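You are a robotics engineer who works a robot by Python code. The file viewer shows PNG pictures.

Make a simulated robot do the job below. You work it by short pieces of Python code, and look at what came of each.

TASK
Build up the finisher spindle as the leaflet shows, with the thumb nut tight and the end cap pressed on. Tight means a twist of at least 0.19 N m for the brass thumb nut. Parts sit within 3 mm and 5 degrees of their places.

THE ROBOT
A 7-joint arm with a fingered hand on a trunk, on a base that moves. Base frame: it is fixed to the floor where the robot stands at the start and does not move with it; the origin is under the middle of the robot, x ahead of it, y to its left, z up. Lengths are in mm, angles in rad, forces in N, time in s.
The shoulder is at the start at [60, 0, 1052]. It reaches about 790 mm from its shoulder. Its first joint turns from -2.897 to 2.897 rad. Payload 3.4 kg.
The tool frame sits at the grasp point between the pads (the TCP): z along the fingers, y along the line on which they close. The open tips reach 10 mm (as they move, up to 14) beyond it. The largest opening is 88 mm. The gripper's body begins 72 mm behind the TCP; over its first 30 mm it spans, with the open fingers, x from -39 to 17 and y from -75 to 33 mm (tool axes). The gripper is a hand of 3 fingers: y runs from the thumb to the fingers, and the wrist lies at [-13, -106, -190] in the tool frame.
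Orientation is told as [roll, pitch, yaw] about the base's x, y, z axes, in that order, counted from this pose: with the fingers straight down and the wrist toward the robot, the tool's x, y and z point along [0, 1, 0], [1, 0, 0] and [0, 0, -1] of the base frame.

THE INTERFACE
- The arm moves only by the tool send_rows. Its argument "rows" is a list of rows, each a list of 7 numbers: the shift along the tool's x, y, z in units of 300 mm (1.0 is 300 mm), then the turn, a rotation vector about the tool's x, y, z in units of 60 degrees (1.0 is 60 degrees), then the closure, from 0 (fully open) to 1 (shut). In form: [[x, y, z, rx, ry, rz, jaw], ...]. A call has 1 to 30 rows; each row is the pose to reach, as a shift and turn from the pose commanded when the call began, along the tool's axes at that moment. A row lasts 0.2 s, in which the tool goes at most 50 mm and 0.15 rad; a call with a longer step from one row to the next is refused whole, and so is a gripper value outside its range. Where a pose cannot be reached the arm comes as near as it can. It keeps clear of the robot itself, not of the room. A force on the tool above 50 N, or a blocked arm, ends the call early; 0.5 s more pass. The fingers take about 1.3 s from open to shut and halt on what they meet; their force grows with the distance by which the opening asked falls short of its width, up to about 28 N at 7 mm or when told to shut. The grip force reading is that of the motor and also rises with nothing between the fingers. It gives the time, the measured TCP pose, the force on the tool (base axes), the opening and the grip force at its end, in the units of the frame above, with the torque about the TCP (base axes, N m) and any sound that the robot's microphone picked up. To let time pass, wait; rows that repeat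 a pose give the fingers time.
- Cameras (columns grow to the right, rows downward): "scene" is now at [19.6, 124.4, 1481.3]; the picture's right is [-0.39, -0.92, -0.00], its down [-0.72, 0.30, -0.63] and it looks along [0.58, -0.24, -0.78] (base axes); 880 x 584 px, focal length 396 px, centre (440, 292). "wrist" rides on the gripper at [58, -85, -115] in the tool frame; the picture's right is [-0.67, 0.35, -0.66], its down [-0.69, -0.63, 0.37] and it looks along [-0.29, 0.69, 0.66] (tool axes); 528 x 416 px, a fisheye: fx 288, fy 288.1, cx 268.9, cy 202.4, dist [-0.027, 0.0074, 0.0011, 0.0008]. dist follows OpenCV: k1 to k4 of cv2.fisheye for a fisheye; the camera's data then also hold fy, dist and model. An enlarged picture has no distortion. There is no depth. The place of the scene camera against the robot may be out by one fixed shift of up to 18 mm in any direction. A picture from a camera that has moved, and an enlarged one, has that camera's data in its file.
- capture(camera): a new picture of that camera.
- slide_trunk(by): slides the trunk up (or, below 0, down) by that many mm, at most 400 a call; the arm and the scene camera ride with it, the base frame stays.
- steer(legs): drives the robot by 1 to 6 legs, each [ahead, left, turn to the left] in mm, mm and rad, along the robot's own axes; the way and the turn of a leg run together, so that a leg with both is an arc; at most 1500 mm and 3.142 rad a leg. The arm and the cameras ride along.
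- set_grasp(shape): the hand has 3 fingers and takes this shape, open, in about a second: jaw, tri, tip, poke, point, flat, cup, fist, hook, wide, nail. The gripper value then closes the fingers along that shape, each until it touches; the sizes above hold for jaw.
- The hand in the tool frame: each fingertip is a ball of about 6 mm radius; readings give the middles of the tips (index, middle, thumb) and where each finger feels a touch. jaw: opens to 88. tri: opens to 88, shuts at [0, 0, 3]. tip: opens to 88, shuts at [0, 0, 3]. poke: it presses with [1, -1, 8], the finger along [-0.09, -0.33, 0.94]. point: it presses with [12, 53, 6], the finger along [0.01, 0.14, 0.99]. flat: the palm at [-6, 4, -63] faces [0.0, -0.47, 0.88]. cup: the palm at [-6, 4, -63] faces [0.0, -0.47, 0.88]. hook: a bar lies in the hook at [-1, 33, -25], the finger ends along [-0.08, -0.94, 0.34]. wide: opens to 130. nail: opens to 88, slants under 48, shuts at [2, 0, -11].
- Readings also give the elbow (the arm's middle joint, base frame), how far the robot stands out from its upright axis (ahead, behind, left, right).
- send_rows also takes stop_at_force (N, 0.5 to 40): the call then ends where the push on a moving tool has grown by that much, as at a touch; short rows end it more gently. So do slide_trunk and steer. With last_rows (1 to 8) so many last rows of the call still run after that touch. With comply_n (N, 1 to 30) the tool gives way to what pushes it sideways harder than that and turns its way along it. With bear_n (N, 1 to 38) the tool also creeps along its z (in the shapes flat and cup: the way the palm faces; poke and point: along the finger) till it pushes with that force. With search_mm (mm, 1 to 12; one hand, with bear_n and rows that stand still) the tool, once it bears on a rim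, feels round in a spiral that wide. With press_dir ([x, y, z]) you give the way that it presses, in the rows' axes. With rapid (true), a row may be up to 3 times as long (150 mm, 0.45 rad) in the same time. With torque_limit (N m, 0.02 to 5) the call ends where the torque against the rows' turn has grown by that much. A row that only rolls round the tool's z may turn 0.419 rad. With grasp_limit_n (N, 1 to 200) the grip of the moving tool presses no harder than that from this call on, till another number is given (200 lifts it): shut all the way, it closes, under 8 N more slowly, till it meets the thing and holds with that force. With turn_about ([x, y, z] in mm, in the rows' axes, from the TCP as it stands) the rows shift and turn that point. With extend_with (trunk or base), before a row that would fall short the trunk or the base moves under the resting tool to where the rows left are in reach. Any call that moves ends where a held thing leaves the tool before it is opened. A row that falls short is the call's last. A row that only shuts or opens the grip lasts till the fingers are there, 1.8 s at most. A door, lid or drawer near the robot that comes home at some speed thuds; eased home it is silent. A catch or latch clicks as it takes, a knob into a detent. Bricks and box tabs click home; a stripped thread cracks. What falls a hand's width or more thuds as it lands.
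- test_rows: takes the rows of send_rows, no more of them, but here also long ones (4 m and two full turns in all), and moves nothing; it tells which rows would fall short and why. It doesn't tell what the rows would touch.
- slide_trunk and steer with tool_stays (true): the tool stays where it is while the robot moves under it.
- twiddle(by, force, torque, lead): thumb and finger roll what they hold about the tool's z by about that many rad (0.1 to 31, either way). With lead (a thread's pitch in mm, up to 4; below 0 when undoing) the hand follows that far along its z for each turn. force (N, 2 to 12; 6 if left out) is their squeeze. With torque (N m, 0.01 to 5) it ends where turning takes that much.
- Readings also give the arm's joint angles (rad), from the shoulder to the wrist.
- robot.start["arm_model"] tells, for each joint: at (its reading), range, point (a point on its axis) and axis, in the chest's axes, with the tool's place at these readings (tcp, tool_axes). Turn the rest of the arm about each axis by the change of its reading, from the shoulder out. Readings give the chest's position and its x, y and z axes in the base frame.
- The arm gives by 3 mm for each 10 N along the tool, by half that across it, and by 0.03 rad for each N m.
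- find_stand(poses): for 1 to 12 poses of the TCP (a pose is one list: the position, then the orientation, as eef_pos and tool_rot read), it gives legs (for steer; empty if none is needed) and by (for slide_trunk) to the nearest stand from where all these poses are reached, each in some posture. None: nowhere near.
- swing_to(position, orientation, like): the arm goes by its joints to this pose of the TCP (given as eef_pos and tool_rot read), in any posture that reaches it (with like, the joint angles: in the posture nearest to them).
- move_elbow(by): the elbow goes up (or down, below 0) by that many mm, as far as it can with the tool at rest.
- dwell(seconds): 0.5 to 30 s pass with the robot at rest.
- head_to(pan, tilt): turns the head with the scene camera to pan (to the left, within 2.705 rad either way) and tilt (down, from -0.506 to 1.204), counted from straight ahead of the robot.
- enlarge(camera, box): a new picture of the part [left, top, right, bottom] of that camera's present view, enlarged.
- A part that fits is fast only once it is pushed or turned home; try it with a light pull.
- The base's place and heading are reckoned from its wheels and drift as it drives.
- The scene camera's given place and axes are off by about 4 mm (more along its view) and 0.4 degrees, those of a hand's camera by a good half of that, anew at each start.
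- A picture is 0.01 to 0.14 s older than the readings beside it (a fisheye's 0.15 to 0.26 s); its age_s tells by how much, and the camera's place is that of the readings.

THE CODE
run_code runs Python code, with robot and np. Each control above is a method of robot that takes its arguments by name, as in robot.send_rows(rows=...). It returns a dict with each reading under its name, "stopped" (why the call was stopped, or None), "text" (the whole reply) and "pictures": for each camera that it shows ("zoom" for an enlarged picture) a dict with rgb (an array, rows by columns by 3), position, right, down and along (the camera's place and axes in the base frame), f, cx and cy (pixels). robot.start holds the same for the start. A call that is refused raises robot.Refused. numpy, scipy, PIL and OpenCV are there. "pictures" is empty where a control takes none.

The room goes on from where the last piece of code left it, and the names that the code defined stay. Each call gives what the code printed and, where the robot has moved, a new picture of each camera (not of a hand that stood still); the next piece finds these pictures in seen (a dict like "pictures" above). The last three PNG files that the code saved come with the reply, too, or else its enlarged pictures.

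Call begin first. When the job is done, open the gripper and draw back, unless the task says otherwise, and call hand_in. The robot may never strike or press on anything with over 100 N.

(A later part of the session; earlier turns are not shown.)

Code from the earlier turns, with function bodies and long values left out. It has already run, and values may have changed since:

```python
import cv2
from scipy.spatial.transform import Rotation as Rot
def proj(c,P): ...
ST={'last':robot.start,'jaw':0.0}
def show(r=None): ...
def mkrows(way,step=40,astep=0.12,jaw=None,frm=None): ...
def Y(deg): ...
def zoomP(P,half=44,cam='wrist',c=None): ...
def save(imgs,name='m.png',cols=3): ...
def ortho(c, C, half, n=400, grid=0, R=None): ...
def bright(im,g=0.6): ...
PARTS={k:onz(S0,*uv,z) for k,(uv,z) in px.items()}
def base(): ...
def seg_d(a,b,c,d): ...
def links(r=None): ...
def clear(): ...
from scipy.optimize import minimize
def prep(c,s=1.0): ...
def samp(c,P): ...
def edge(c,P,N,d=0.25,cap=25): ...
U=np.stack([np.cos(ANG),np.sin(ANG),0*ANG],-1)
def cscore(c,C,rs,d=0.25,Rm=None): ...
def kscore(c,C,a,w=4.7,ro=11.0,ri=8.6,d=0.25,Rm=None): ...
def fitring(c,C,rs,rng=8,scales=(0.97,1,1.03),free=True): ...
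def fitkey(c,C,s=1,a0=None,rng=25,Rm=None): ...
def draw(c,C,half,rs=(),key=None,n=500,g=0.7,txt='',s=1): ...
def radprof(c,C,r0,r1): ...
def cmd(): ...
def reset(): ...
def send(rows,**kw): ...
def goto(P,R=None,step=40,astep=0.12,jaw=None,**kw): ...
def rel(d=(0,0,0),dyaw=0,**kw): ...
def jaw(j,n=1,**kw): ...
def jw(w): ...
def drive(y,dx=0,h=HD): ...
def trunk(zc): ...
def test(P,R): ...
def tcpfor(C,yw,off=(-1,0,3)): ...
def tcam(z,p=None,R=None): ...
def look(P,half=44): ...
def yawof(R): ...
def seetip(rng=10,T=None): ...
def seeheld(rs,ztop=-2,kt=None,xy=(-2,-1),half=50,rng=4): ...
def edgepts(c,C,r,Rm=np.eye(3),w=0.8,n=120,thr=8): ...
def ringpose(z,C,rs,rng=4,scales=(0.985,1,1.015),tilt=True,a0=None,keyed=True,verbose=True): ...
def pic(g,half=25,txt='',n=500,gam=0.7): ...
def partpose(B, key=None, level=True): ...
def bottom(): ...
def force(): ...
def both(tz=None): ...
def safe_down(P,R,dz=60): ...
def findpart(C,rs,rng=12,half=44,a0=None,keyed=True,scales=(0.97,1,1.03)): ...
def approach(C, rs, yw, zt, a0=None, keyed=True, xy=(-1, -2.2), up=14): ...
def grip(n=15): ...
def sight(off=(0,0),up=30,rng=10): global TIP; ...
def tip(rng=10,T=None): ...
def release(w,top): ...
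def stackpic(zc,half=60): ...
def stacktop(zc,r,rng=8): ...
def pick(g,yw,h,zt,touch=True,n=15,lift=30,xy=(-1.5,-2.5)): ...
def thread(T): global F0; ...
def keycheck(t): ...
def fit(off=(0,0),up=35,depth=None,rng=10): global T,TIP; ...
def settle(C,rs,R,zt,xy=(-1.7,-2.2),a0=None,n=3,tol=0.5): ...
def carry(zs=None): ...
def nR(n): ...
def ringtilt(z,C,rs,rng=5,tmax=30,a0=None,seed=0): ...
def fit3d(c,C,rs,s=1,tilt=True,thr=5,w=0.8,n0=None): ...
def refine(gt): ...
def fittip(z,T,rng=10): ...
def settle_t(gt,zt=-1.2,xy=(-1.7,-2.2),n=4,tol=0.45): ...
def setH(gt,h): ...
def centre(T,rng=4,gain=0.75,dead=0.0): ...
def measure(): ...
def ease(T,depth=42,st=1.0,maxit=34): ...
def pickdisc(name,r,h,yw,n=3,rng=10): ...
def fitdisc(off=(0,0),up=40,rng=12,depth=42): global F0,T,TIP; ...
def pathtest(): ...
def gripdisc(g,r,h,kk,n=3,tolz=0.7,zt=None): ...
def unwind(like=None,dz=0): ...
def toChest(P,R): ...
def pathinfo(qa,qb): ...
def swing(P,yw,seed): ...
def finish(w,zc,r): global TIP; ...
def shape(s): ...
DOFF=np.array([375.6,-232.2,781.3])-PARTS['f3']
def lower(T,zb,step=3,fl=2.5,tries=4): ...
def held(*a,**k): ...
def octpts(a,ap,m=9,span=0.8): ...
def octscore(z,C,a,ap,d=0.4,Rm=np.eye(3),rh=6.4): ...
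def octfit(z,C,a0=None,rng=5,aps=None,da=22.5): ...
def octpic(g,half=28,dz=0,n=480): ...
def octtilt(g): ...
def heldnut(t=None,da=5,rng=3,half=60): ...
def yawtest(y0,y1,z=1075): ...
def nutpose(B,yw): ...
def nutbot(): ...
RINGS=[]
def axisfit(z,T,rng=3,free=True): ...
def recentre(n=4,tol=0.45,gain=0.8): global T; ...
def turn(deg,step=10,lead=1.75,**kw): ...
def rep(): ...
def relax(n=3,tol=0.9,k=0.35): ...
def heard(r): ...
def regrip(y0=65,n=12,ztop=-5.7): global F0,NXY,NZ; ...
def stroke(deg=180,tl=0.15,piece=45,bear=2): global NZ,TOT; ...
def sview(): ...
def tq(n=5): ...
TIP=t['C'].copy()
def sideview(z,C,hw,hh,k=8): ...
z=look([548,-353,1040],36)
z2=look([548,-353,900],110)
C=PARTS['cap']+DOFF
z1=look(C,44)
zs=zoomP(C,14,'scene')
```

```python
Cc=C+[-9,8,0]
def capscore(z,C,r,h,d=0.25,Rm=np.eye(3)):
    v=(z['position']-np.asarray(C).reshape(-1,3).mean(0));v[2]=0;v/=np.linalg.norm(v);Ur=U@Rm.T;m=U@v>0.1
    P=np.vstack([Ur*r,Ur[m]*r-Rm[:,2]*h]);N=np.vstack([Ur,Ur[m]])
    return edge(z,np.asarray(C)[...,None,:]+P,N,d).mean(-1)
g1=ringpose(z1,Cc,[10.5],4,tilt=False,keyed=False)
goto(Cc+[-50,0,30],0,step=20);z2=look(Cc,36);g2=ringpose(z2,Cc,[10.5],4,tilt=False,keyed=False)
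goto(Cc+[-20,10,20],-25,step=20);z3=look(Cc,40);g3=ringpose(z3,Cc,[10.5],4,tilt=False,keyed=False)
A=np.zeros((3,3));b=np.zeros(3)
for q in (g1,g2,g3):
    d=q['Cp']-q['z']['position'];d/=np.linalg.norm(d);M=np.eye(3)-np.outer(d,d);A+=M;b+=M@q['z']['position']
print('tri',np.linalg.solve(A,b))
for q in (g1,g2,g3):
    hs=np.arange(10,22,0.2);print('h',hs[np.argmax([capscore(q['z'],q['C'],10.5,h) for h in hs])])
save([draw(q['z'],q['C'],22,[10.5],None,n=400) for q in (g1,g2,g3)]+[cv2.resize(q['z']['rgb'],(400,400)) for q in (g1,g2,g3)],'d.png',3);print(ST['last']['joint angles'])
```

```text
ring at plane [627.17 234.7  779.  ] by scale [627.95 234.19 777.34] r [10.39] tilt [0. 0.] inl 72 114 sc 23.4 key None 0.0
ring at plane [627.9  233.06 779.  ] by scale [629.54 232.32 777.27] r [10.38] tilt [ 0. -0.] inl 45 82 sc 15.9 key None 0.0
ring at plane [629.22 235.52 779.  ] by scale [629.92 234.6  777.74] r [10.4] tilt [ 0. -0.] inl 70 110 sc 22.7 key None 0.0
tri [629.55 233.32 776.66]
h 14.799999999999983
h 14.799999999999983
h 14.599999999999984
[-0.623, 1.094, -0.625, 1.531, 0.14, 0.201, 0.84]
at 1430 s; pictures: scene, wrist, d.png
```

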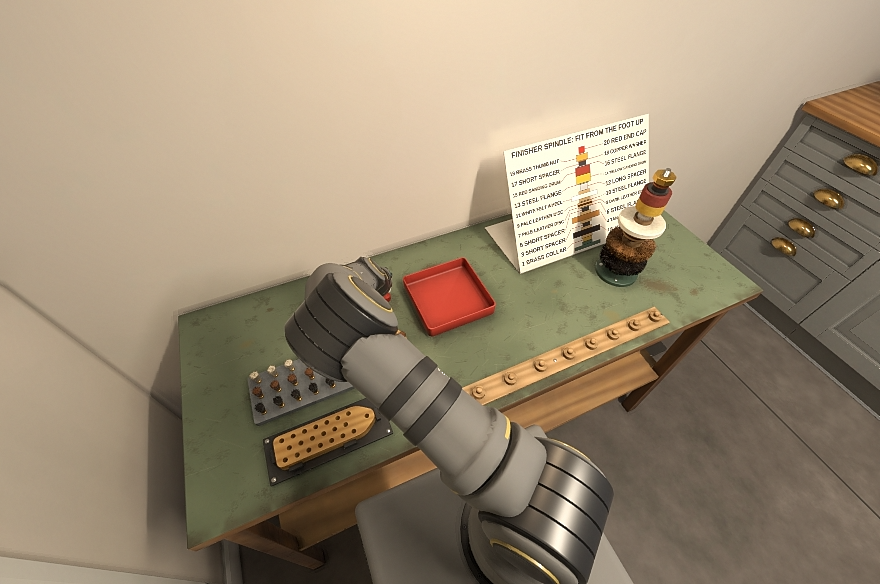

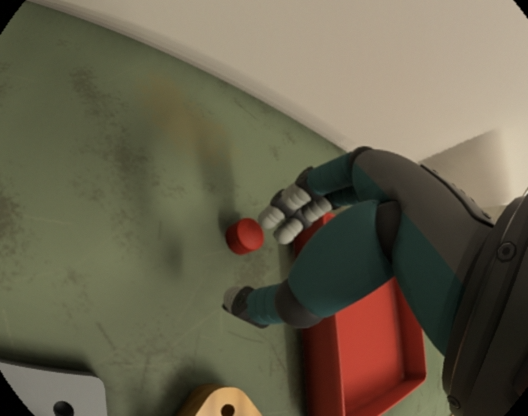

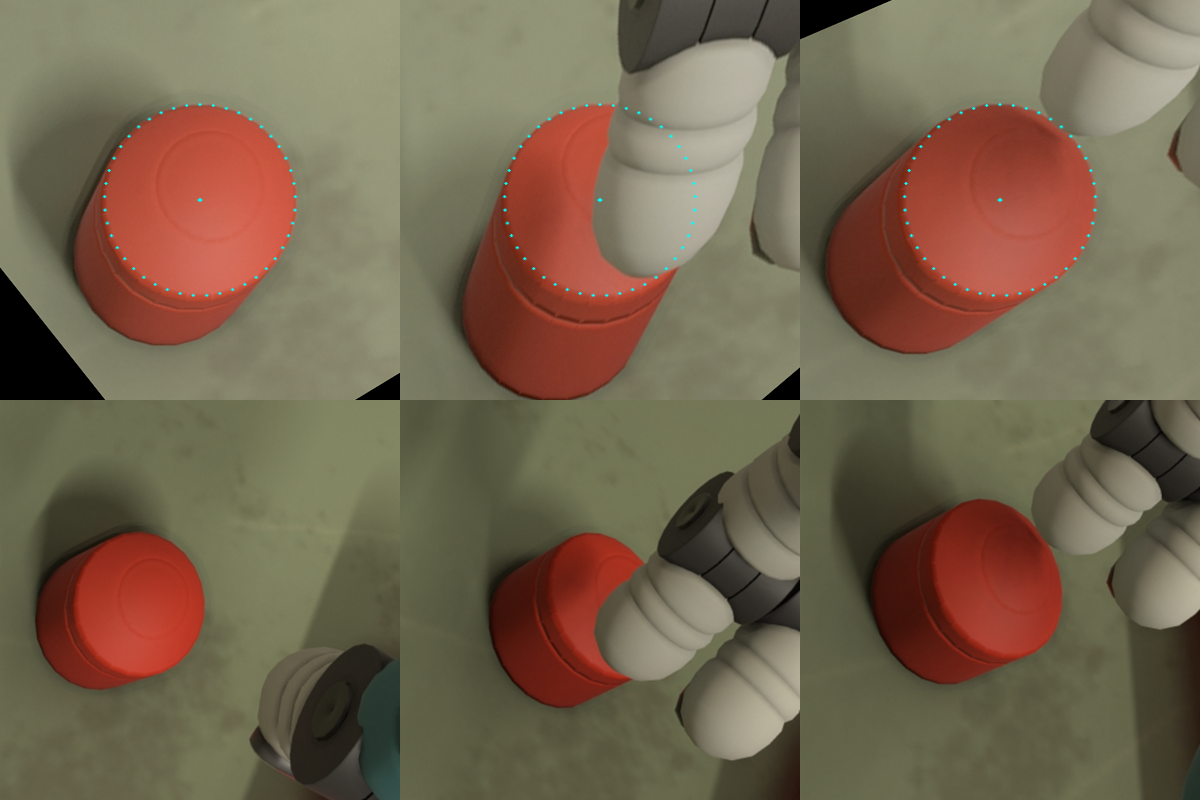

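```python
CT=np.array([-1.8,-2.3,-6.0])
def capfit(z,C,rng=3,tilt=False):
    C=np.array(C,float);t=np.arange(-rng,rng+.01,0.4);G=C+np.stack(list(np.meshgrid(t,t,indexing='ij'))+[np.zeros((len(t),len(t)))],-1)
    S=capscore(z,G,10.5,14.8,0.4);x0=G[np.unravel_index(S.argmax(),S.shape)];v=x0-z['position'];v/=np.linalg.norm(v)
    o1=minimize(lambda x:-capscore(z,np.r_[x,C[2]],10.5,14.8,0.2),x0[:2],method='Nelder-Mead',options={'initial_simplex':x0[:2]+np.vstack([np.zeros(2),np.eye(2)*0.3]),'xatol':0.01,'fatol':0.001})
    x0=np.r_[o1.x,C[2]]
    o=minimize(lambda x:-capscore(z,x,10.5,14.8,0.2),x0,method='Nelder-Mead',options={'initial_simplex':x0+np.array([[0,0,0],[.3,0,0],[0,.3,0],v]),'xatol':0.01,'fatol':0.001})
    p,R=z['tp'],z['tR'];print('  cap plane',x0,'free',o.x,'sc',round(-o.fun,1),'| tool',R.T@(x0-p),R.T@(o.x-p))
    im=z['rgb'].copy()
    for u in proj(z,np.vstack([o.x+U[::2]*10.5,o.x+U[::2]*10.5-[0,0,14.8]])): cv2.circle(im,(int(u[0]*16-8),int(u[1]*16-8)),14,(0,255,255),-1,cv2.LINE_AA,4)
    return dict(C=o.x,Cp=x0,z=z,im=im,sc=-o.fun)
Cc=np.array([630,234.3,777.0]);yw=-25
goto(tcpfor(Cc+[0,0,22],yw,CT),yw,step=10,jaw=jw(34));g=capfit(look(Cc,40),Cc);Cc=(g['C']+g['Cp'])/2
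goto(tcpfor(Cc+[0,0,6],yw,CT),yw,step=5);g=capfit(look(Cc,40),Cc);Cc=(g['C']+g['Cp'])/2;ims=[g['im']]
goto(tcpfor(Cc,yw,CT),yw,step=2,stop_at_force=2);g=capfit(look(Cc,40),Cc);ims.append(g['im']);show()
save(ims,'d.png',2)
```

```text
cap plane [630.45 233.61 777.  ] free [630.13 234.14 777.82] sc 19.5 | tool [-2.46 -1.54 16.02] [-2.12 -2.05 15.2 ]
  cap plane [628.8  235.1  777.41] free [629.19 234.48 776.56] sc 21.0 | tool [-1.5  -4.53  0.3 ] [-1.91 -3.92  1.15]
  cap plane [629.4  234.42 776.99] free [629.37 234.46 777.03] sc 21.4 | tool [-1.82 -1.68 -5.78] [-1.8  -1.72 -5.82]
t 1433.1 pos [631.1, 235.0, 772.1] rot [  0.11  -0.23 -25.04] F [0.1, 0.6, 0.1] T [0.01, -0.02, 0.02] w 35.9 g 0.0
at 1433 s; pictures: scene, wrist, d.png
```

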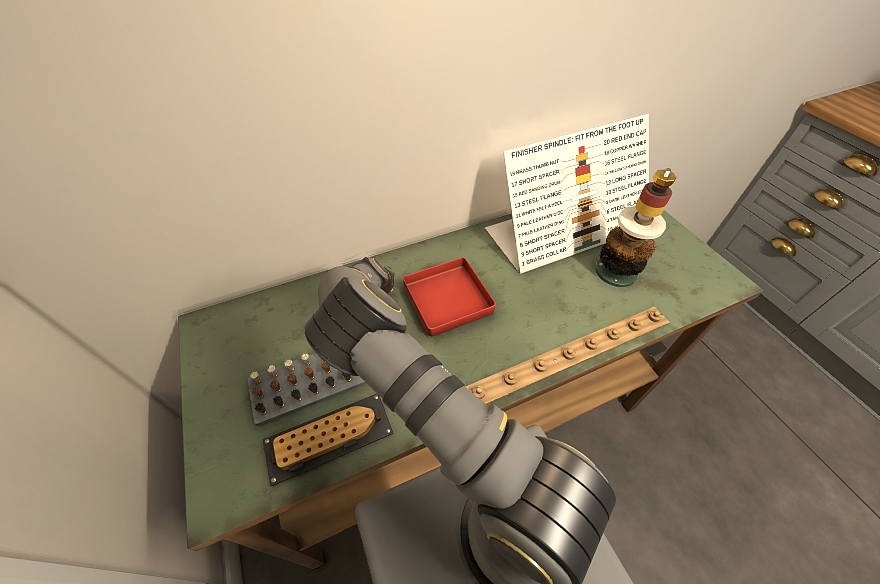

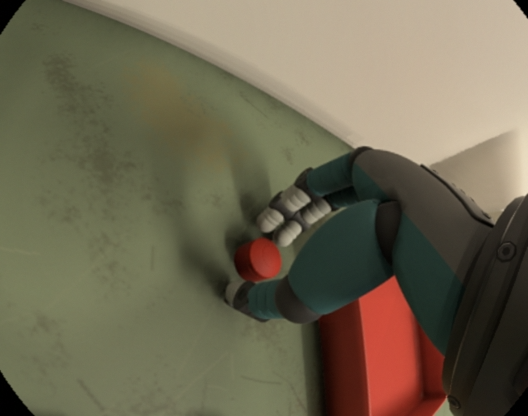

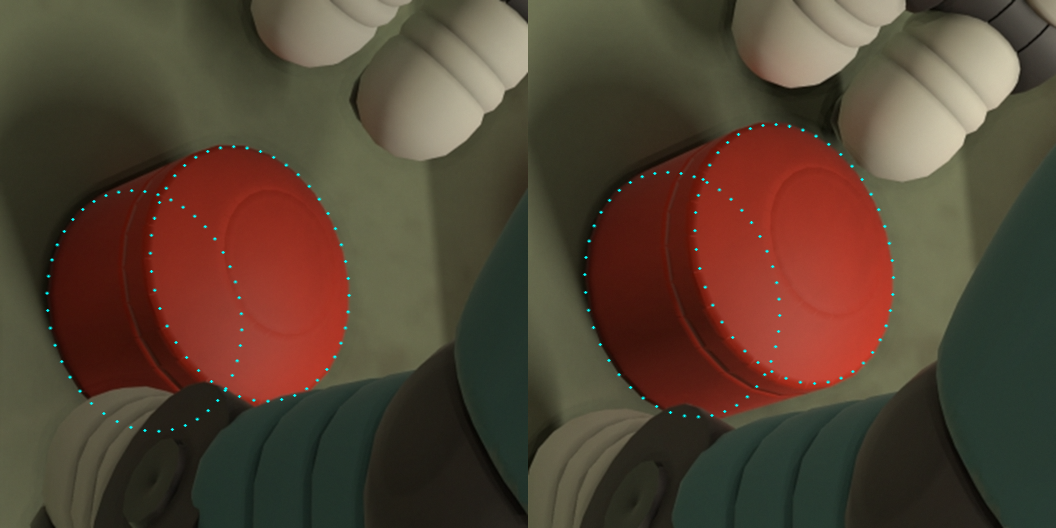

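```python
jaw(jw(26),3);grip(7);g=capfit(look(Cc,40),Cc);ims=[g['im']]
rel([0,0,25],step=6);p,R=cmd();g=capfit(look(p+R@CT,40),p+R@CT);ims.append(g['im'])
def captilt(g):
    z=g['z'];x0=np.r_[g['C'],0,0];v=g['C']-z['position'];v/=np.linalg.norm(v)
    f=lambda x:-capscore(z,x[:3],10.5,14.8,0.2,Rot.from_rotvec(np.radians([x[3]*3,x[4]*3,0])).as_matrix())
    best=None
    for s in ((0,0),(1,0),(-1,0),(0,1),(0,-1)):
        x0[3:]=s;o=minimize(f,x0,method='Nelder-Mead',options={'initial_simplex':x0+np.vstack([np.zeros(5),np.eye(5)*0.3]),'xatol':0.01,'fatol':0.001})
        if best is None or o.fun<best.fun:best=o
    o=best;n=Rot.from_rotvec(np.radians([o.x[3]*3,o.x[4]*3,0])).as_matrix()[:,2];p,R=z['tp'],z['tR']
    print('  tilt fit: tool',R.T@(o.x[:3]-p),'n',np.degrees(R.T@n)[:2],'sc',round(-o.fun,1));return R.T@(o.x[:3]-p),R.T@n
captilt(g);save(ims,'d.png',2)
```

```text
w 15.8 g 4.9 [[5.0, 12.0, 2.9], [-9.2, 12.8, 3.2], [1.3, -15.4, 1.2]] [[3.3, 8.2, 2.7], [-8.5, 9.7, 2.1], [-1.4, -10.3, 0.9]] [0.21, -0.05, -0.19]
  cap plane [629.04 233.09 776.99] free [628.58 233.75 777.86] sc 15.5 | tool [-3.18 -1.43 -5.78] [-2.77 -2.13 -6.65]
  cap plane [628.94 233.5  802.2 ] free [628.68 233.87 802.64] sc 15.6 | tool [-3.  -1.5 -6. ] [-2.77 -1.89 -6.44]
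  tilt fit: tool [-2.61 -2.01 -6.73] n [-0.19  1.19] sc 15.8
at 1438 s; pictures: scene, wrist, d.png
```

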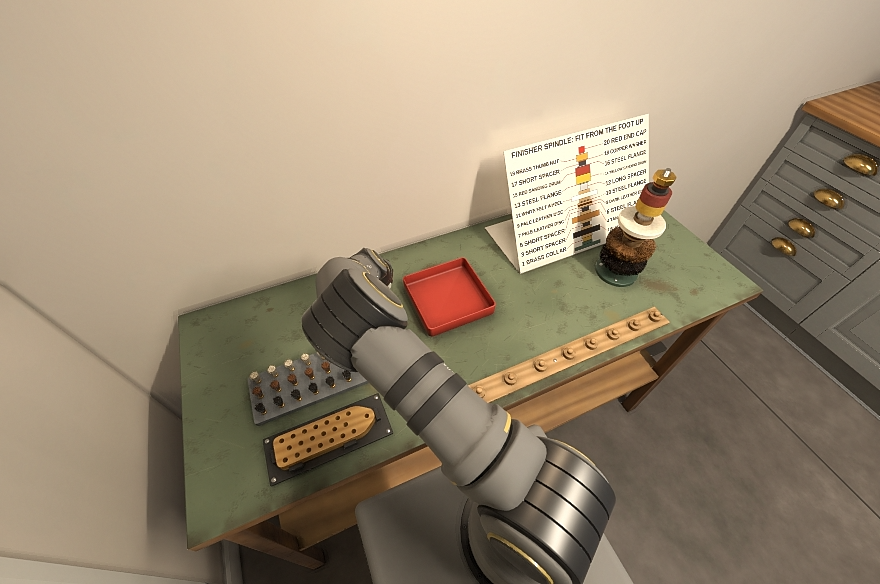

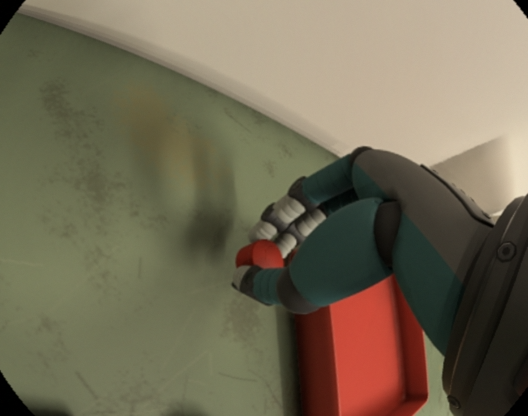

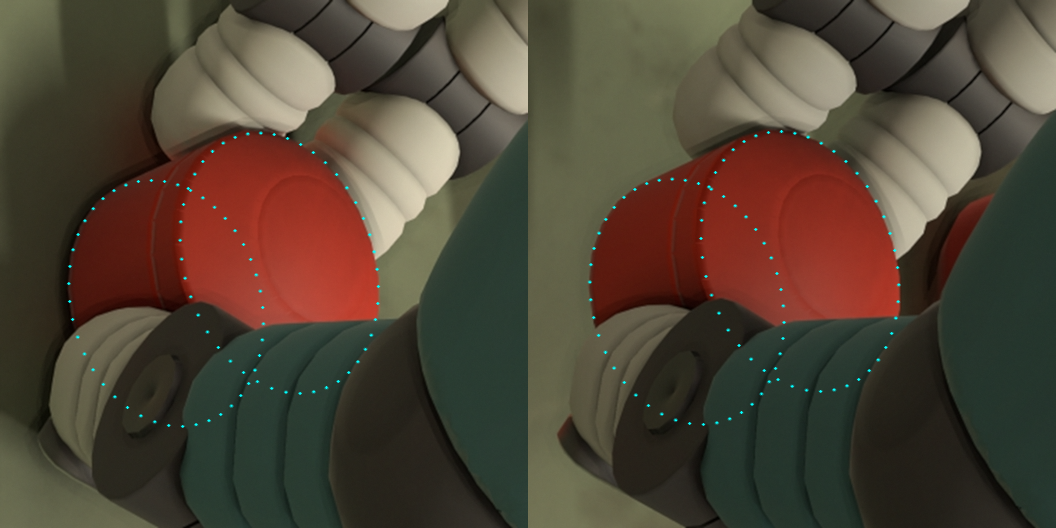

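```python
CT=np.array([-2.8,-1.85,-6.3]);CB=CT+[0,0,14.8]
goto([610,230,920],-15,step=25);goto([450,230,1140],0,step=30);print(ST['last']['joint angles'])
drive(-260,dx=-50);show();print(ST['last']['joint angles'])
def cappose(B,yw): R=Y(yw);return np.array(B)-R@CB,R
def capbot(): p,R=cmd();return p+R@CB
goto(*cappose(TIP+[0,0,60],10));goto(*cappose(TIP+[0,0,35],10),step=12)
t=tip(14);p,R=cmd();g=capfit(look(p+R@CT,40),p+R@CT);captilt(g)
z=look(t['C']-[0,0,10],55);gn=octtilt(octfit(z,t['C']-[0,0,13.3],30,rng=3,da=5));print(gn['C'],gn['a'])
save([pic(t,20),g['im'],octpic(gn,30)],'d.png',3)
```

```text
[-0.752, -0.314, -0.527, 2.025, -0.482, 0.808, 0.545]
base [21.0, -253.2, 0.1] tcp [457.0, -176.6, 1142.5]
t 1444.9 pos [457.0, -176.6, 1142.5] rot [ 0.   0.  -0.8] F [0.0, 0.7, 0.3] T [0.03, 0.03, -0.05] w 16.3 g 4.7
[-0.752, -0.316, -0.525, 2.025, -0.482, 0.812, 0.545]
tip plane [ 547.39 -352.93 1066.56] scale [ 548.4  -353.44 1064.86] r [4.89] inl 115 inner 0.7
  cap plane [ 548.05 -353.03 1115.9 ] free [ 547.85 -352.93 1116.11] sc 14.3 | tool [-3.5  -1.48 -6.3 ] [-3.37 -1.66 -6.51]
  tilt fit: tool [-3.15 -1.66 -6.27] n [ 1.18 -1.72] sc 15.1
oct plane [ 548.36 -353.36 1051.56] scale [ 548.83 -353.6  1050.7 ] a 30.6 ap 19.3 sc 21.6
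[ 548.81 -353.59 1050.73] 31.27168690862912
at 1448 s; pictures: scene, wrist, d.png
```

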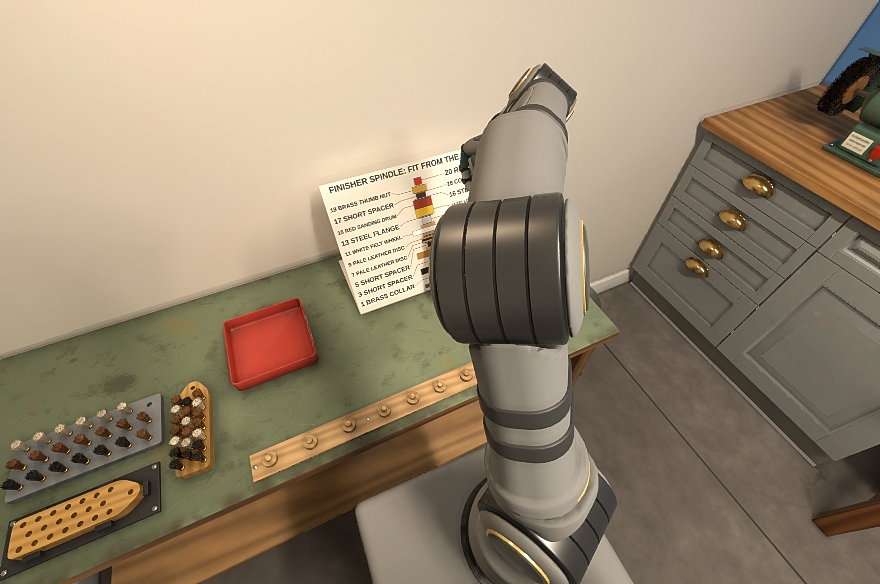

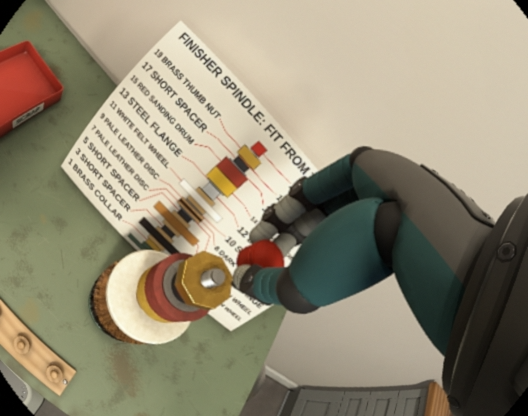

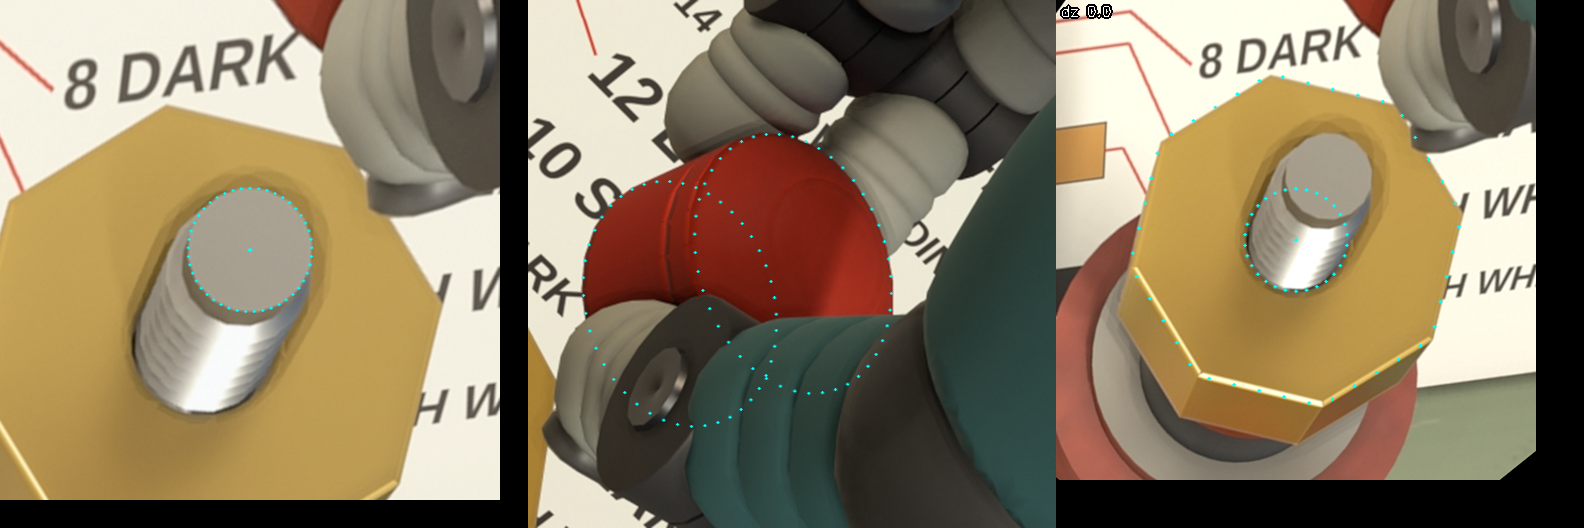

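```python
T=np.array([548.3,-353.4,1065.1]);CT=np.array([-3.25,-1.7,-6.4]);CB=CT+[0,0,14.8]
Po,No=octpts(30.9,19.35,9);zc=z
# calibrate the markers against the tip in the sighting picture
t2=fittip(zc,T,2);T0=(t2['C']+t2['Cp'])/2;MP=[];MN=[]
def shiftfit(z,P,N):
    o=minimize(lambda x:-edge(z,P+[x[0],x[1],0],N,0.25).mean(),[0,0],method='Nelder-Mead',options={'initial_simplex':np.array([[0,0],[.5,0],[0,.5]]),'xatol':0.01});print(o.x,-o.fun);return P+[o.x[0],o.x[1],0]
MP=np.vstack([shiftfit(zc,T0+Po+[0,0,-13.6],No)-T0]+[shiftfit(zc,T0+c+U*r_,U)-T0 for c,r_ in RINGS[1:]]);MN=np.vstack([No,U,U])
def axisfit2(z,T,rng=3):
    t=np.arange(-rng,rng+.01,0.4);G=T+np.stack(list(np.meshgrid(t,t,indexing='ij'))+[np.zeros((len(t),len(t)))],-1)
    S=edge(z,G[...,None,:]+MP,MN,0.4).mean(-1);x0=G[np.unravel_index(S.argmax(),S.shape)];v=x0-z['position'];v/=np.linalg.norm(v)
    o1=minimize(lambda x:-edge(z,np.r_[x,T[2]]+MP,MN,0.2).mean(),x0[:2],method='Nelder-Mead',options={'initial_simplex':x0[:2]+np.vstack([np.zeros(2),np.eye(2)*0.3]),'xatol':0.01,'fatol':0.001});x0=np.r_[o1.x,T[2]]
    o=minimize(lambda x:-edge(z,x+MP,MN,0.2).mean(),x0,method='Nelder-Mead',options={'initial_simplex':x0+np.array([[0,0,0],[.3,0,0],[0,.3,0],v]),'xatol':0.01,'fatol':0.001})
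    im=z['rgb'].copy()
    for u in proj(z,o.x+MP[::2]): cv2.circle(im,(int(u[0]*16-8),int(u[1]*16-8)),14,(0,255,255),-1,cv2.LINE_AA,4)
    print('  axis plane',x0,'free',o.x,round(-o.fun,1));return o.x,x0,im
def recap(n=5,tol=0.45,gain=0.7):
    global T
    for i in range(n):
        z=look(T-[0,0,15],70);a,b,im=axisfit2(z,T);T=0.5*a+0.5*b;e=T-capbot();print('err',e)
        if np.hypot(*e[:2])<tol or i==n-1:break
        rel([gain*e[0],gain*e[1],0])
    return e,im
T=T0.copy();goto(*cappose(T+[0,0,12],10),step=8);goto(*cappose(T+[0,0,3],10),step=3)
e,im=recap();ims=[im];F0=force()
if np.hypot(*e[:2])<0.8:
    r=rel([0,0,-10],step=0.8,stop_at_force=2);print(heard(r),force()-F0);e,im=recap(1);ims.append(im)
p,R=cmd();g=capfit(look(p+R@CT,40),p+R@CT);captilt(g);save(ims+[g['im']],'d.png',3)
```

```text
tip plane [ 548.26 -353.4  1065.1 ] scale [ 548.28 -353.41 1065.06] r [4.94] inl 111 inner 0.7
[ 0.07 -0.04] 24.464622497558594
[-0.42 -0.28] 15.739242553710938
[-0.4  -0.11] 16.140615463256836
  axis plane [ 548.48 -352.85 1065.08] free [ 548.49 -352.86 1065.06] 16.1
err [ 0.37  0.56 -2.61]
  axis plane [ 549.27 -352.88 1065.07] free [ 548.8  -352.61 1066.2 ] 16.1
err [ 0.7   0.31 -1.87]
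  axis plane [ 548.93 -352.78 1065.63] free [ 548.55 -352.59 1066.54] 16.0
err [-0.14  0.3  -1.26]
STOPPED: stopped in row 8: the force on the tool changed by as much as was asked; the commanded pose now lies on the row's line, as far along as the tool got
[] [-0.25 -0.08  1.11]
  axis plane [ 549.43 -353.6  1066.09] free [ 548.97 -353.34 1067.21] 16.5
err [-1.25  0.2   1.55]
  cap plane [ 551.43 -354.04 1079.9 ] free [ 551.23 -353.96 1080.12] sc 14.8 | tool [-3.73 -0.85 -6.4 ] [-3.62 -1.05 -6.62]
  tilt fit: tool [-3.45 -0.9  -6.85] n [0.62 2.48] sc 15.5
at 1454 s; pictures: scene, wrist, d.png
```

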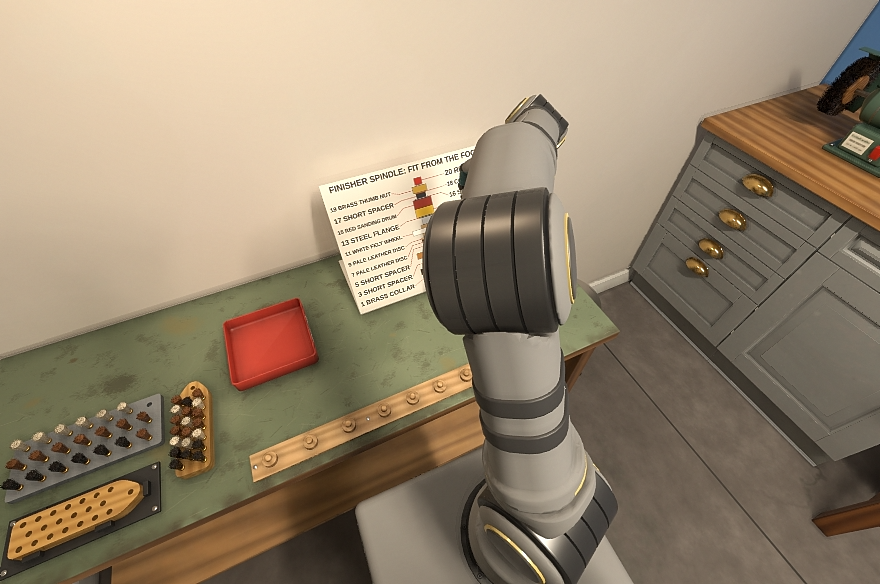

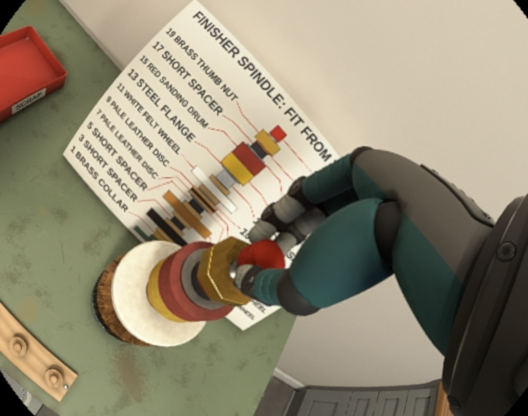

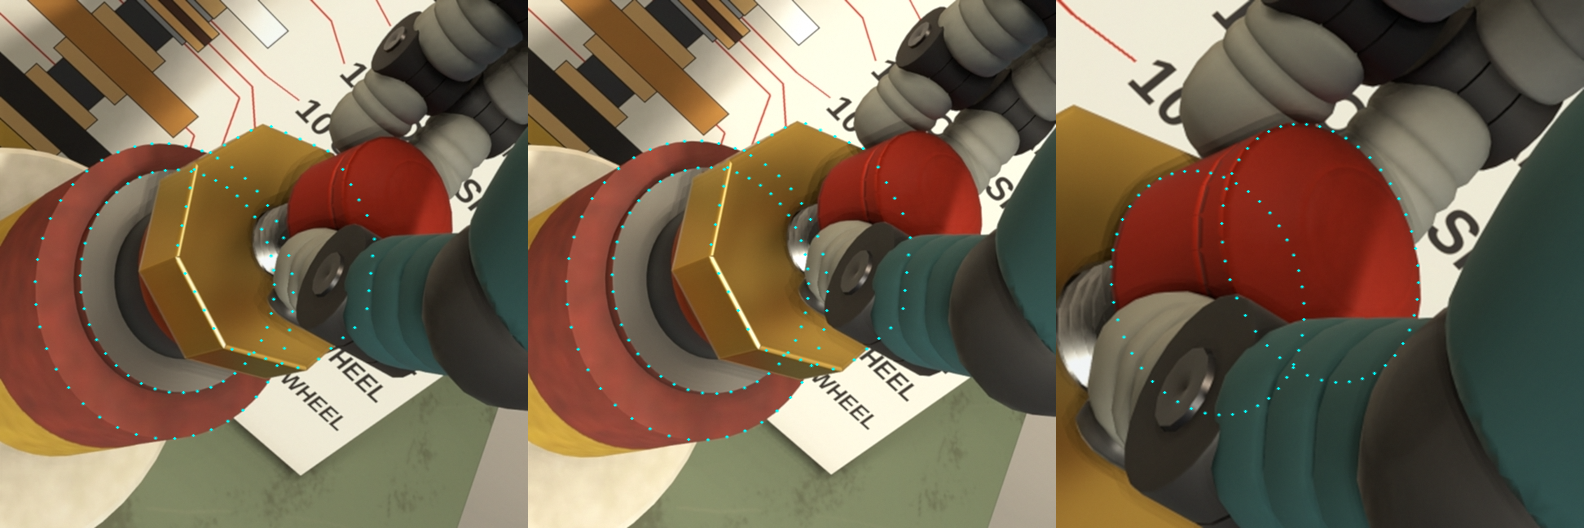

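```python
def updcap():
    global CT,CB
    p,R=cmd();g=capfit(look(p+R@CT,40),p+R@CT);t_,n_=captilt(g);CT=(R.T@(g['Cp']-p)+R.T@(g['C']-p)+t_)/3;CB=CT+np.array([0,0,14.8])-0.5*14.8*np.r_[n_[:2],0];return g
rel([-0.8,0.2,1.5],step=1);g=updcap();e,im=recap(4,0.4);ims=[im]
for i in range(6):
    r=rel([0,0,-1.5],step=0.75,stop_at_force=2);f=force()-F0;print('F',f,heard(r));g=updcap();e,im=recap(1)
    if f[2]>1.0 and np.hypot(*e[:2])<0.6: break
    if np.hypot(*e[:2])>0.5: rel([0.7*e[0],0.7*e[1],0.5 if f[2]>1 else 0])
ims+=[im,g['im']];save(ims,'d.png',3)
```

```text
cap plane [ 549.55 -354.13 1081.3 ] free [ 549.36 -354.04 1081.51] sc 14.8 | tool [-3.77 -0.84 -6.4 ] [-3.65 -1.01 -6.61]
  tilt fit: tool [-3.42 -1.06 -6.96] n [0.6  1.88] sc 15.5
  axis plane [ 548.51 -352.9  1066.65] free [ 548.5  -352.89 1066.67] 16.5
err [-0.61  1.19 -0.09]
  axis plane [ 547.28 -352.25 1066.66] free [ 547.73 -352.41 1065.76] 15.9
err [-1.12  1.01 -0.53]
  axis plane [ 547.19 -351.87 1066.21] free [ 547.26 -351.92 1066.06] 16.4
err [-0.56  0.46 -0.69]
  axis plane [ 547.54 -352.64 1066.13] free [ 547.63 -352.68 1065.92] 16.0
err [ 0.2  -0.7  -0.81]
F [ 0.17 -0.01 -0.26] []
  cap plane [ 547.53 -351.66 1080.1 ] free [ 547.95 -351.79 1079.63] sc 14.7 | tool [-3.31 -1.17 -6.66] [-3.51 -0.79 -6.2 ]
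  tilt fit: tool [-3.38 -0.57 -6.36] n [0.79 2.56] sc 14.9
  axis plane [ 547.52 -352.46 1066.03] free [ 547.33 -352.36 1066.45] 15.8
err [-0.1 -0.6  1.2]
F [0.94 1.04 1.27] []
  cap plane [ 548.64 -352.26 1078.55] free [ 546.87 -351.69 1080.43] sc 14.3 | tool [-3.7  -0.39 -6.41] [-2.82 -2.04 -8.28]
  tilt fit: tool [-2.73 -1.37 -7.57] n [2.73 0.3 ] sc 15.2
  axis plane [ 548.09 -352.57 1066.24] free [ 548.27 -352.68 1065.85] 15.8
err [ 0.52 -0.5   1.28]
F [0.28 0.1  0.16] []
  cap plane [ 547.67 -352.4  1078.51] free [ 548.25 -352.81 1077.99] sc 14.4 | tool [-3.57 -1.81 -7.42] [-4.07 -1.31 -6.9 ]
  tilt fit: tool [-3.71 -1.4  -7.  ] n [ 1.22 -0.2 ] sc 15.1
  axis plane [ 548.19 -352.96 1066.04] free [ 548.24 -353.   1065.93] 15.7
err [ 0.2  -0.31  2.59]
F [ 0.57 -0.2   0.53] []
  cap plane [ 548.44 -352.79 1076.64] free [ 548.   -352.61 1077.14] sc 14.9 | tool [-4.08 -1.28 -7.11] [-3.83 -1.68 -7.6 ]
  tilt fit: tool [-3.28 -1.69 -8.  ] n [2.27 2.93] sc 15.2
  axis plane [ 548.93 -353.28 1065.99] free [ 548.67 -353.09 1066.63] 15.7
err [ 1.05 -0.38  4.01]
F [-0.12  0.07 -0.09] []
  cap plane [ 548.42 -352.38 1075.65] free [ 548.96 -352.59 1074.99] sc 14.7 | tool [-3.28 -2.03 -7.57] [-3.58 -1.53 -6.91]
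  tilt fit: tool [-3.49 -1.49 -7.19] n [0.77 2.57] sc 15.3
  axis plane [ 548.34 -353.49 1066.31] free [ 548.28 -353.46 1066.42] 15.5
err [-0.12 -0.87  5.86]
F [-0.05  0.41  0.15] []
  cap plane [ 548.67 -353.41 1073.69] free [ 549.1  -353.59 1073.2 ] sc 14.8 | tool [-3.38 -1.8  -7.22] [-3.64 -1.4  -6.73]
  tilt fit: tool [-3.17 -1.89 -7.7 ] n [0.81 1.97] sc 15.3
  axis plane [ 548.53 -352.93 1066.36] free [ 548.61 -352.97 1066.14] 15.4
err [0.07 0.57 7.37]
at 1467 s; pictures: scene, wrist, d.png
```

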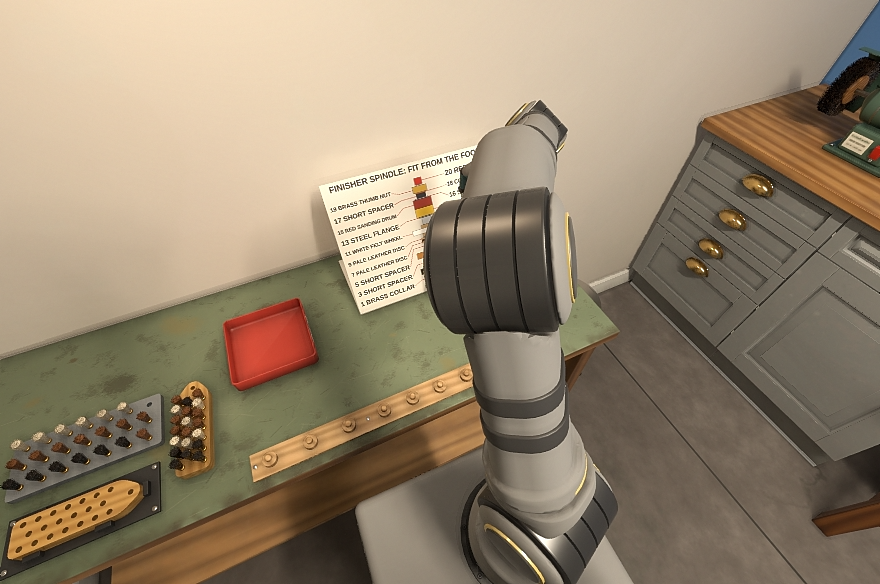

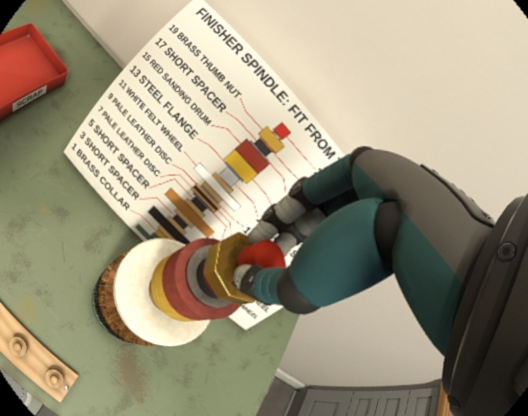

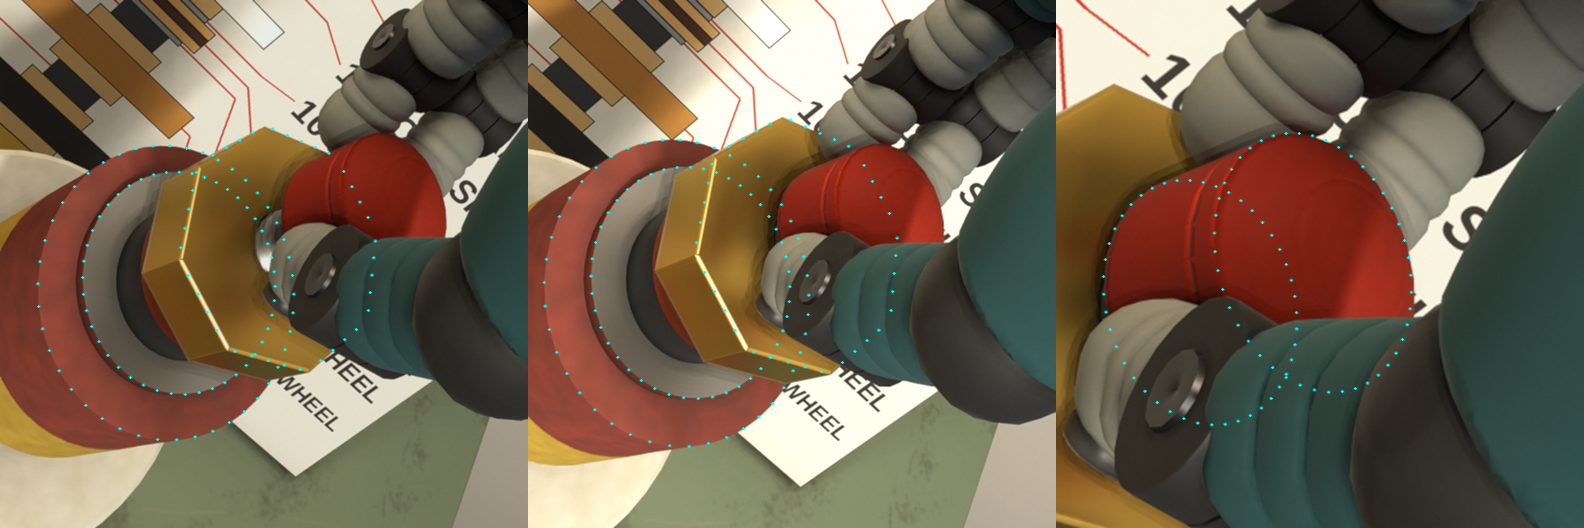

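```python
r=rel([0,0,-4.5],step=0.75,stop_at_force=3);f=force()-F0;print('F',f,heard(r),ST['last']['touch']);g=updcap();e,im=recap(1)
r=jaw(jw(36),4);print(heard(r));p,R=cmd();goto([p[0],p[1],1115],R,step=10)
goto([500,-335,1120],-10);z=look(T+[0,0,0],44);gc=capfit(z,T+[0,0,5],4);a,b,im2=axisfit2(look(T-[0,0,15],60),T);print('rim above tip',gc['C']-a)
save([im,gc['im'],im2],'d.png',3);print(ST['last']['joint angles'])
```

```text
F [ 0.48 -0.26  2.16] [] [[3.5, 7.8, 3.3], [-7.0, 9.9, 2.4], [-1.3, -8.5, 0.5]]
  cap plane [ 549.78 -353.69 1069.05] free [ 550.19 -353.82 1068.6 ] sc 14.1 | tool [-4.2  -0.78 -7.22] [-4.4  -0.4  -6.77]
  tilt fit: tool [-3.52 -1.32 -7.94] n [1.6  0.87] sc 15.0
  axis plane [ 549.18 -353.25 1066.25] free [ 549.15 -353.23 1066.3 ] 15.2
err [-0.42  0.49 11.93]
['heard: snap']
  cap plane [ 546.75 -350.56 1071.28] free [ 547.1  -350.79 1070.8 ] sc 20.9 | tool [-7.16 48.92 48.83] [-7.33 49.3  49.3 ]
  axis plane [ 547.77 -350.96 1066.28] free [ 548.05 -351.2  1065.66] 15.9
rim above tip [-0.95  0.4   5.14]
[-0.901, -0.222, -1.129, 1.918, -0.316, 0.679, 0.168]
at 1475 s; pictures: scene, wrist, d.png
```

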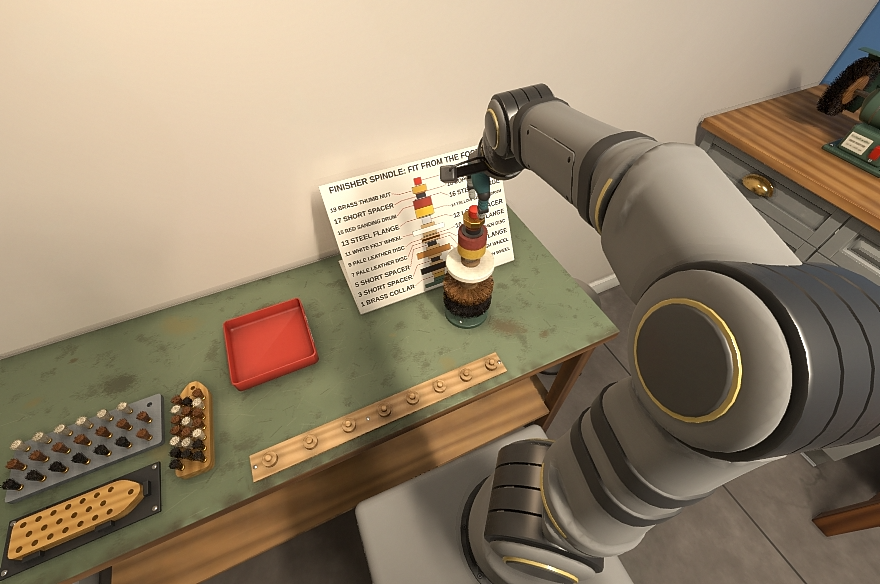

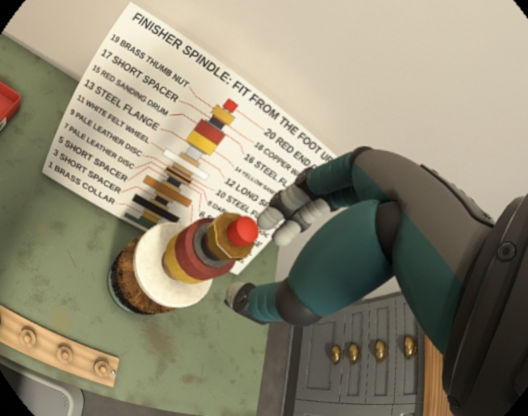

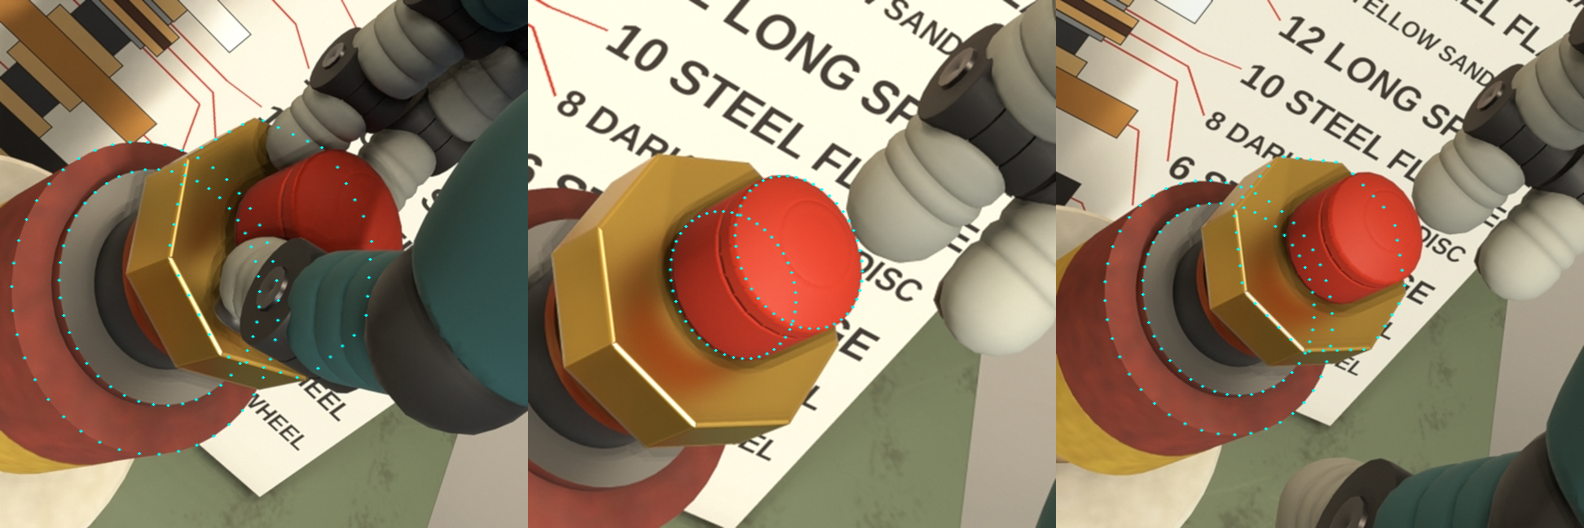

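```python
def sidelook():
    goto([430,-200,1120],-30,step=25);print(test([405,-235,935],-45).split('\n')[0]);goto([410,-215,1000],-45,step=25);goto([405,-235,935],-45,step=20);print(clear(),ST['last']['joint angles'])
    z=look([548,-352,1050],36);return sideview(z,np.array([548,-352,1050.]),30,30,12)
sA=sidelook();save([sA],'d.png',1)
```

```text
every row is in reach
[478, 297, 250, 185] [-0.478, 0.033, -0.264, 2.485, -1.134, 0.627, 2.049]
at 1481 s; pictures: scene, wrist, d.png
```

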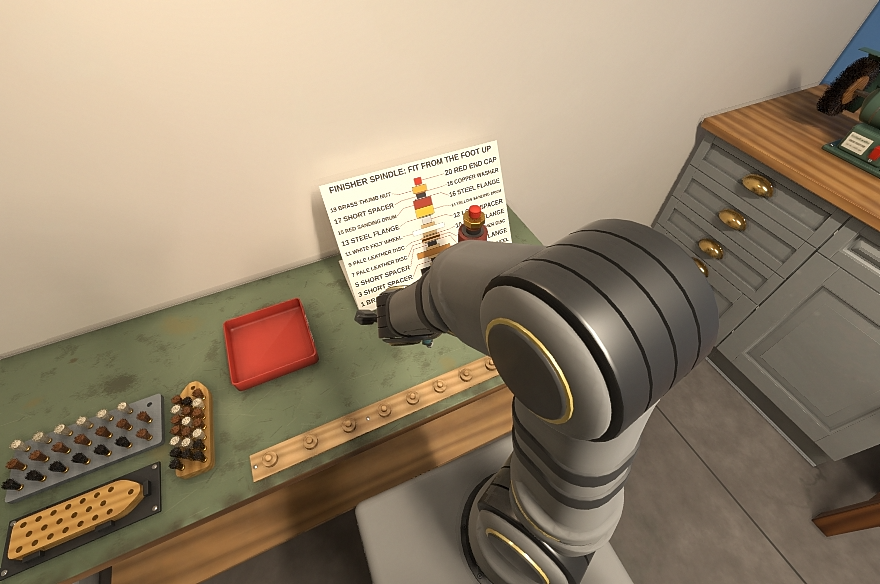

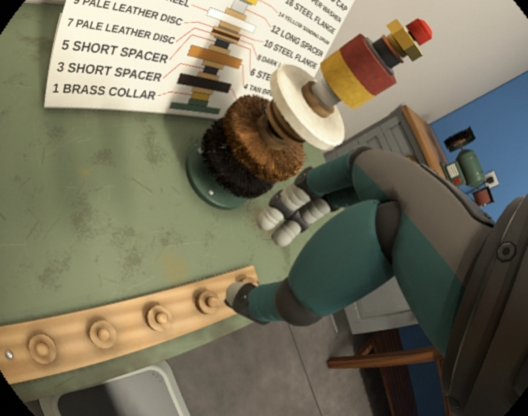

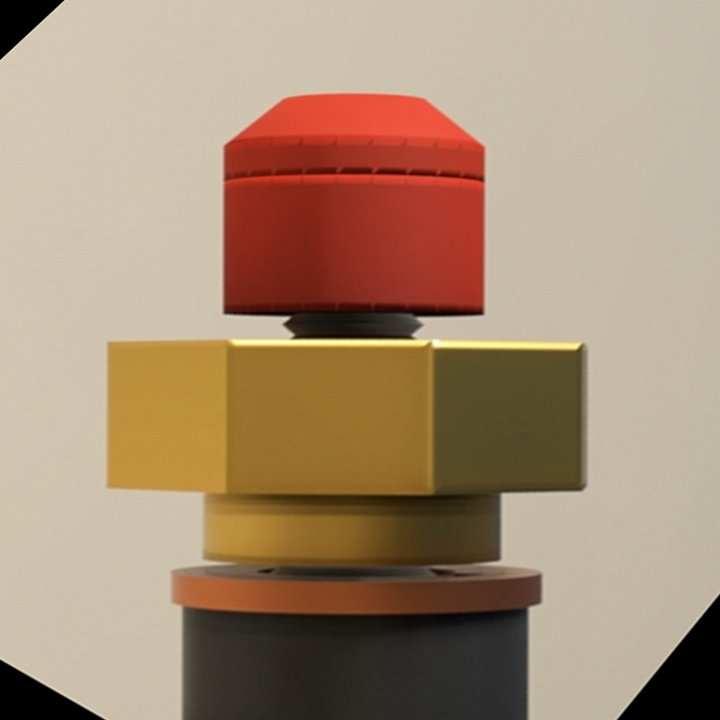

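```python
goto([410,-215,1010],-45,step=25);goto([440,-230,1130],-25,step=25)
r=shape('poke');reset();print(r['fingertips'],r['width'])
fd=np.array([-0.09,-0.33,0.94]);fd/=np.linalg.norm(fd);axr=np.cross(fd,[0,0,1.]);Rt=Rot.from_rotvec(axr/np.linalg.norm(axr)*np.arccos(fd[2])).as_matrix()
RP=Y(-15)@Rt;print(RP@fd);PK=np.array([0.2,-1.5,5.8])
T=np.array([548.3,-352.3,1065.5]);P=T+[0,0,7.3+25]-RP@PK
print(robot.test_rows(rows=mkrows([(P+[0,0,30],RP),(P-[0,0,30],RP)],step=60,astep=.3,frm=cmd()))['text'])
goto(P+[0,0,25],RP,step=30);goto(P,RP,step=10)
z=look(T-[0,0,10],70);a,b,im=axisfit2(z,T,4);T=(a+b)/2;print(ST['last']['fingertips'],ST['last']['joint angles'])
save([im,sview()],'d.png',2)
```

```text
[[0.9, 4.7, 4.0], [-8.7, -3.4, -37.6], [9.3, 1.4, -32.1]] 0.0
[ 0.  0. -1.]
every row is in reach
fingertips at the last pose, as now bent (base frame): [[555.0, -353.0, 1073.0], [531.0, -360.0, 1108.0], [541.0, -344.0, 1106.0]]
  axis plane [ 546.82 -352.17 1065.5 ] free [ 547.73 -352.89 1063.38] 16.0
[[1.6, 1.0, 3.4], [-8.1, -2.2, -38.0], [4.8, -3.7, -34.2]] [-0.983, -0.164, -1.302, 2.08, -0.461, 0.134, 0.421]
at 1489 s; pictures: scene, wrist, d.png
```

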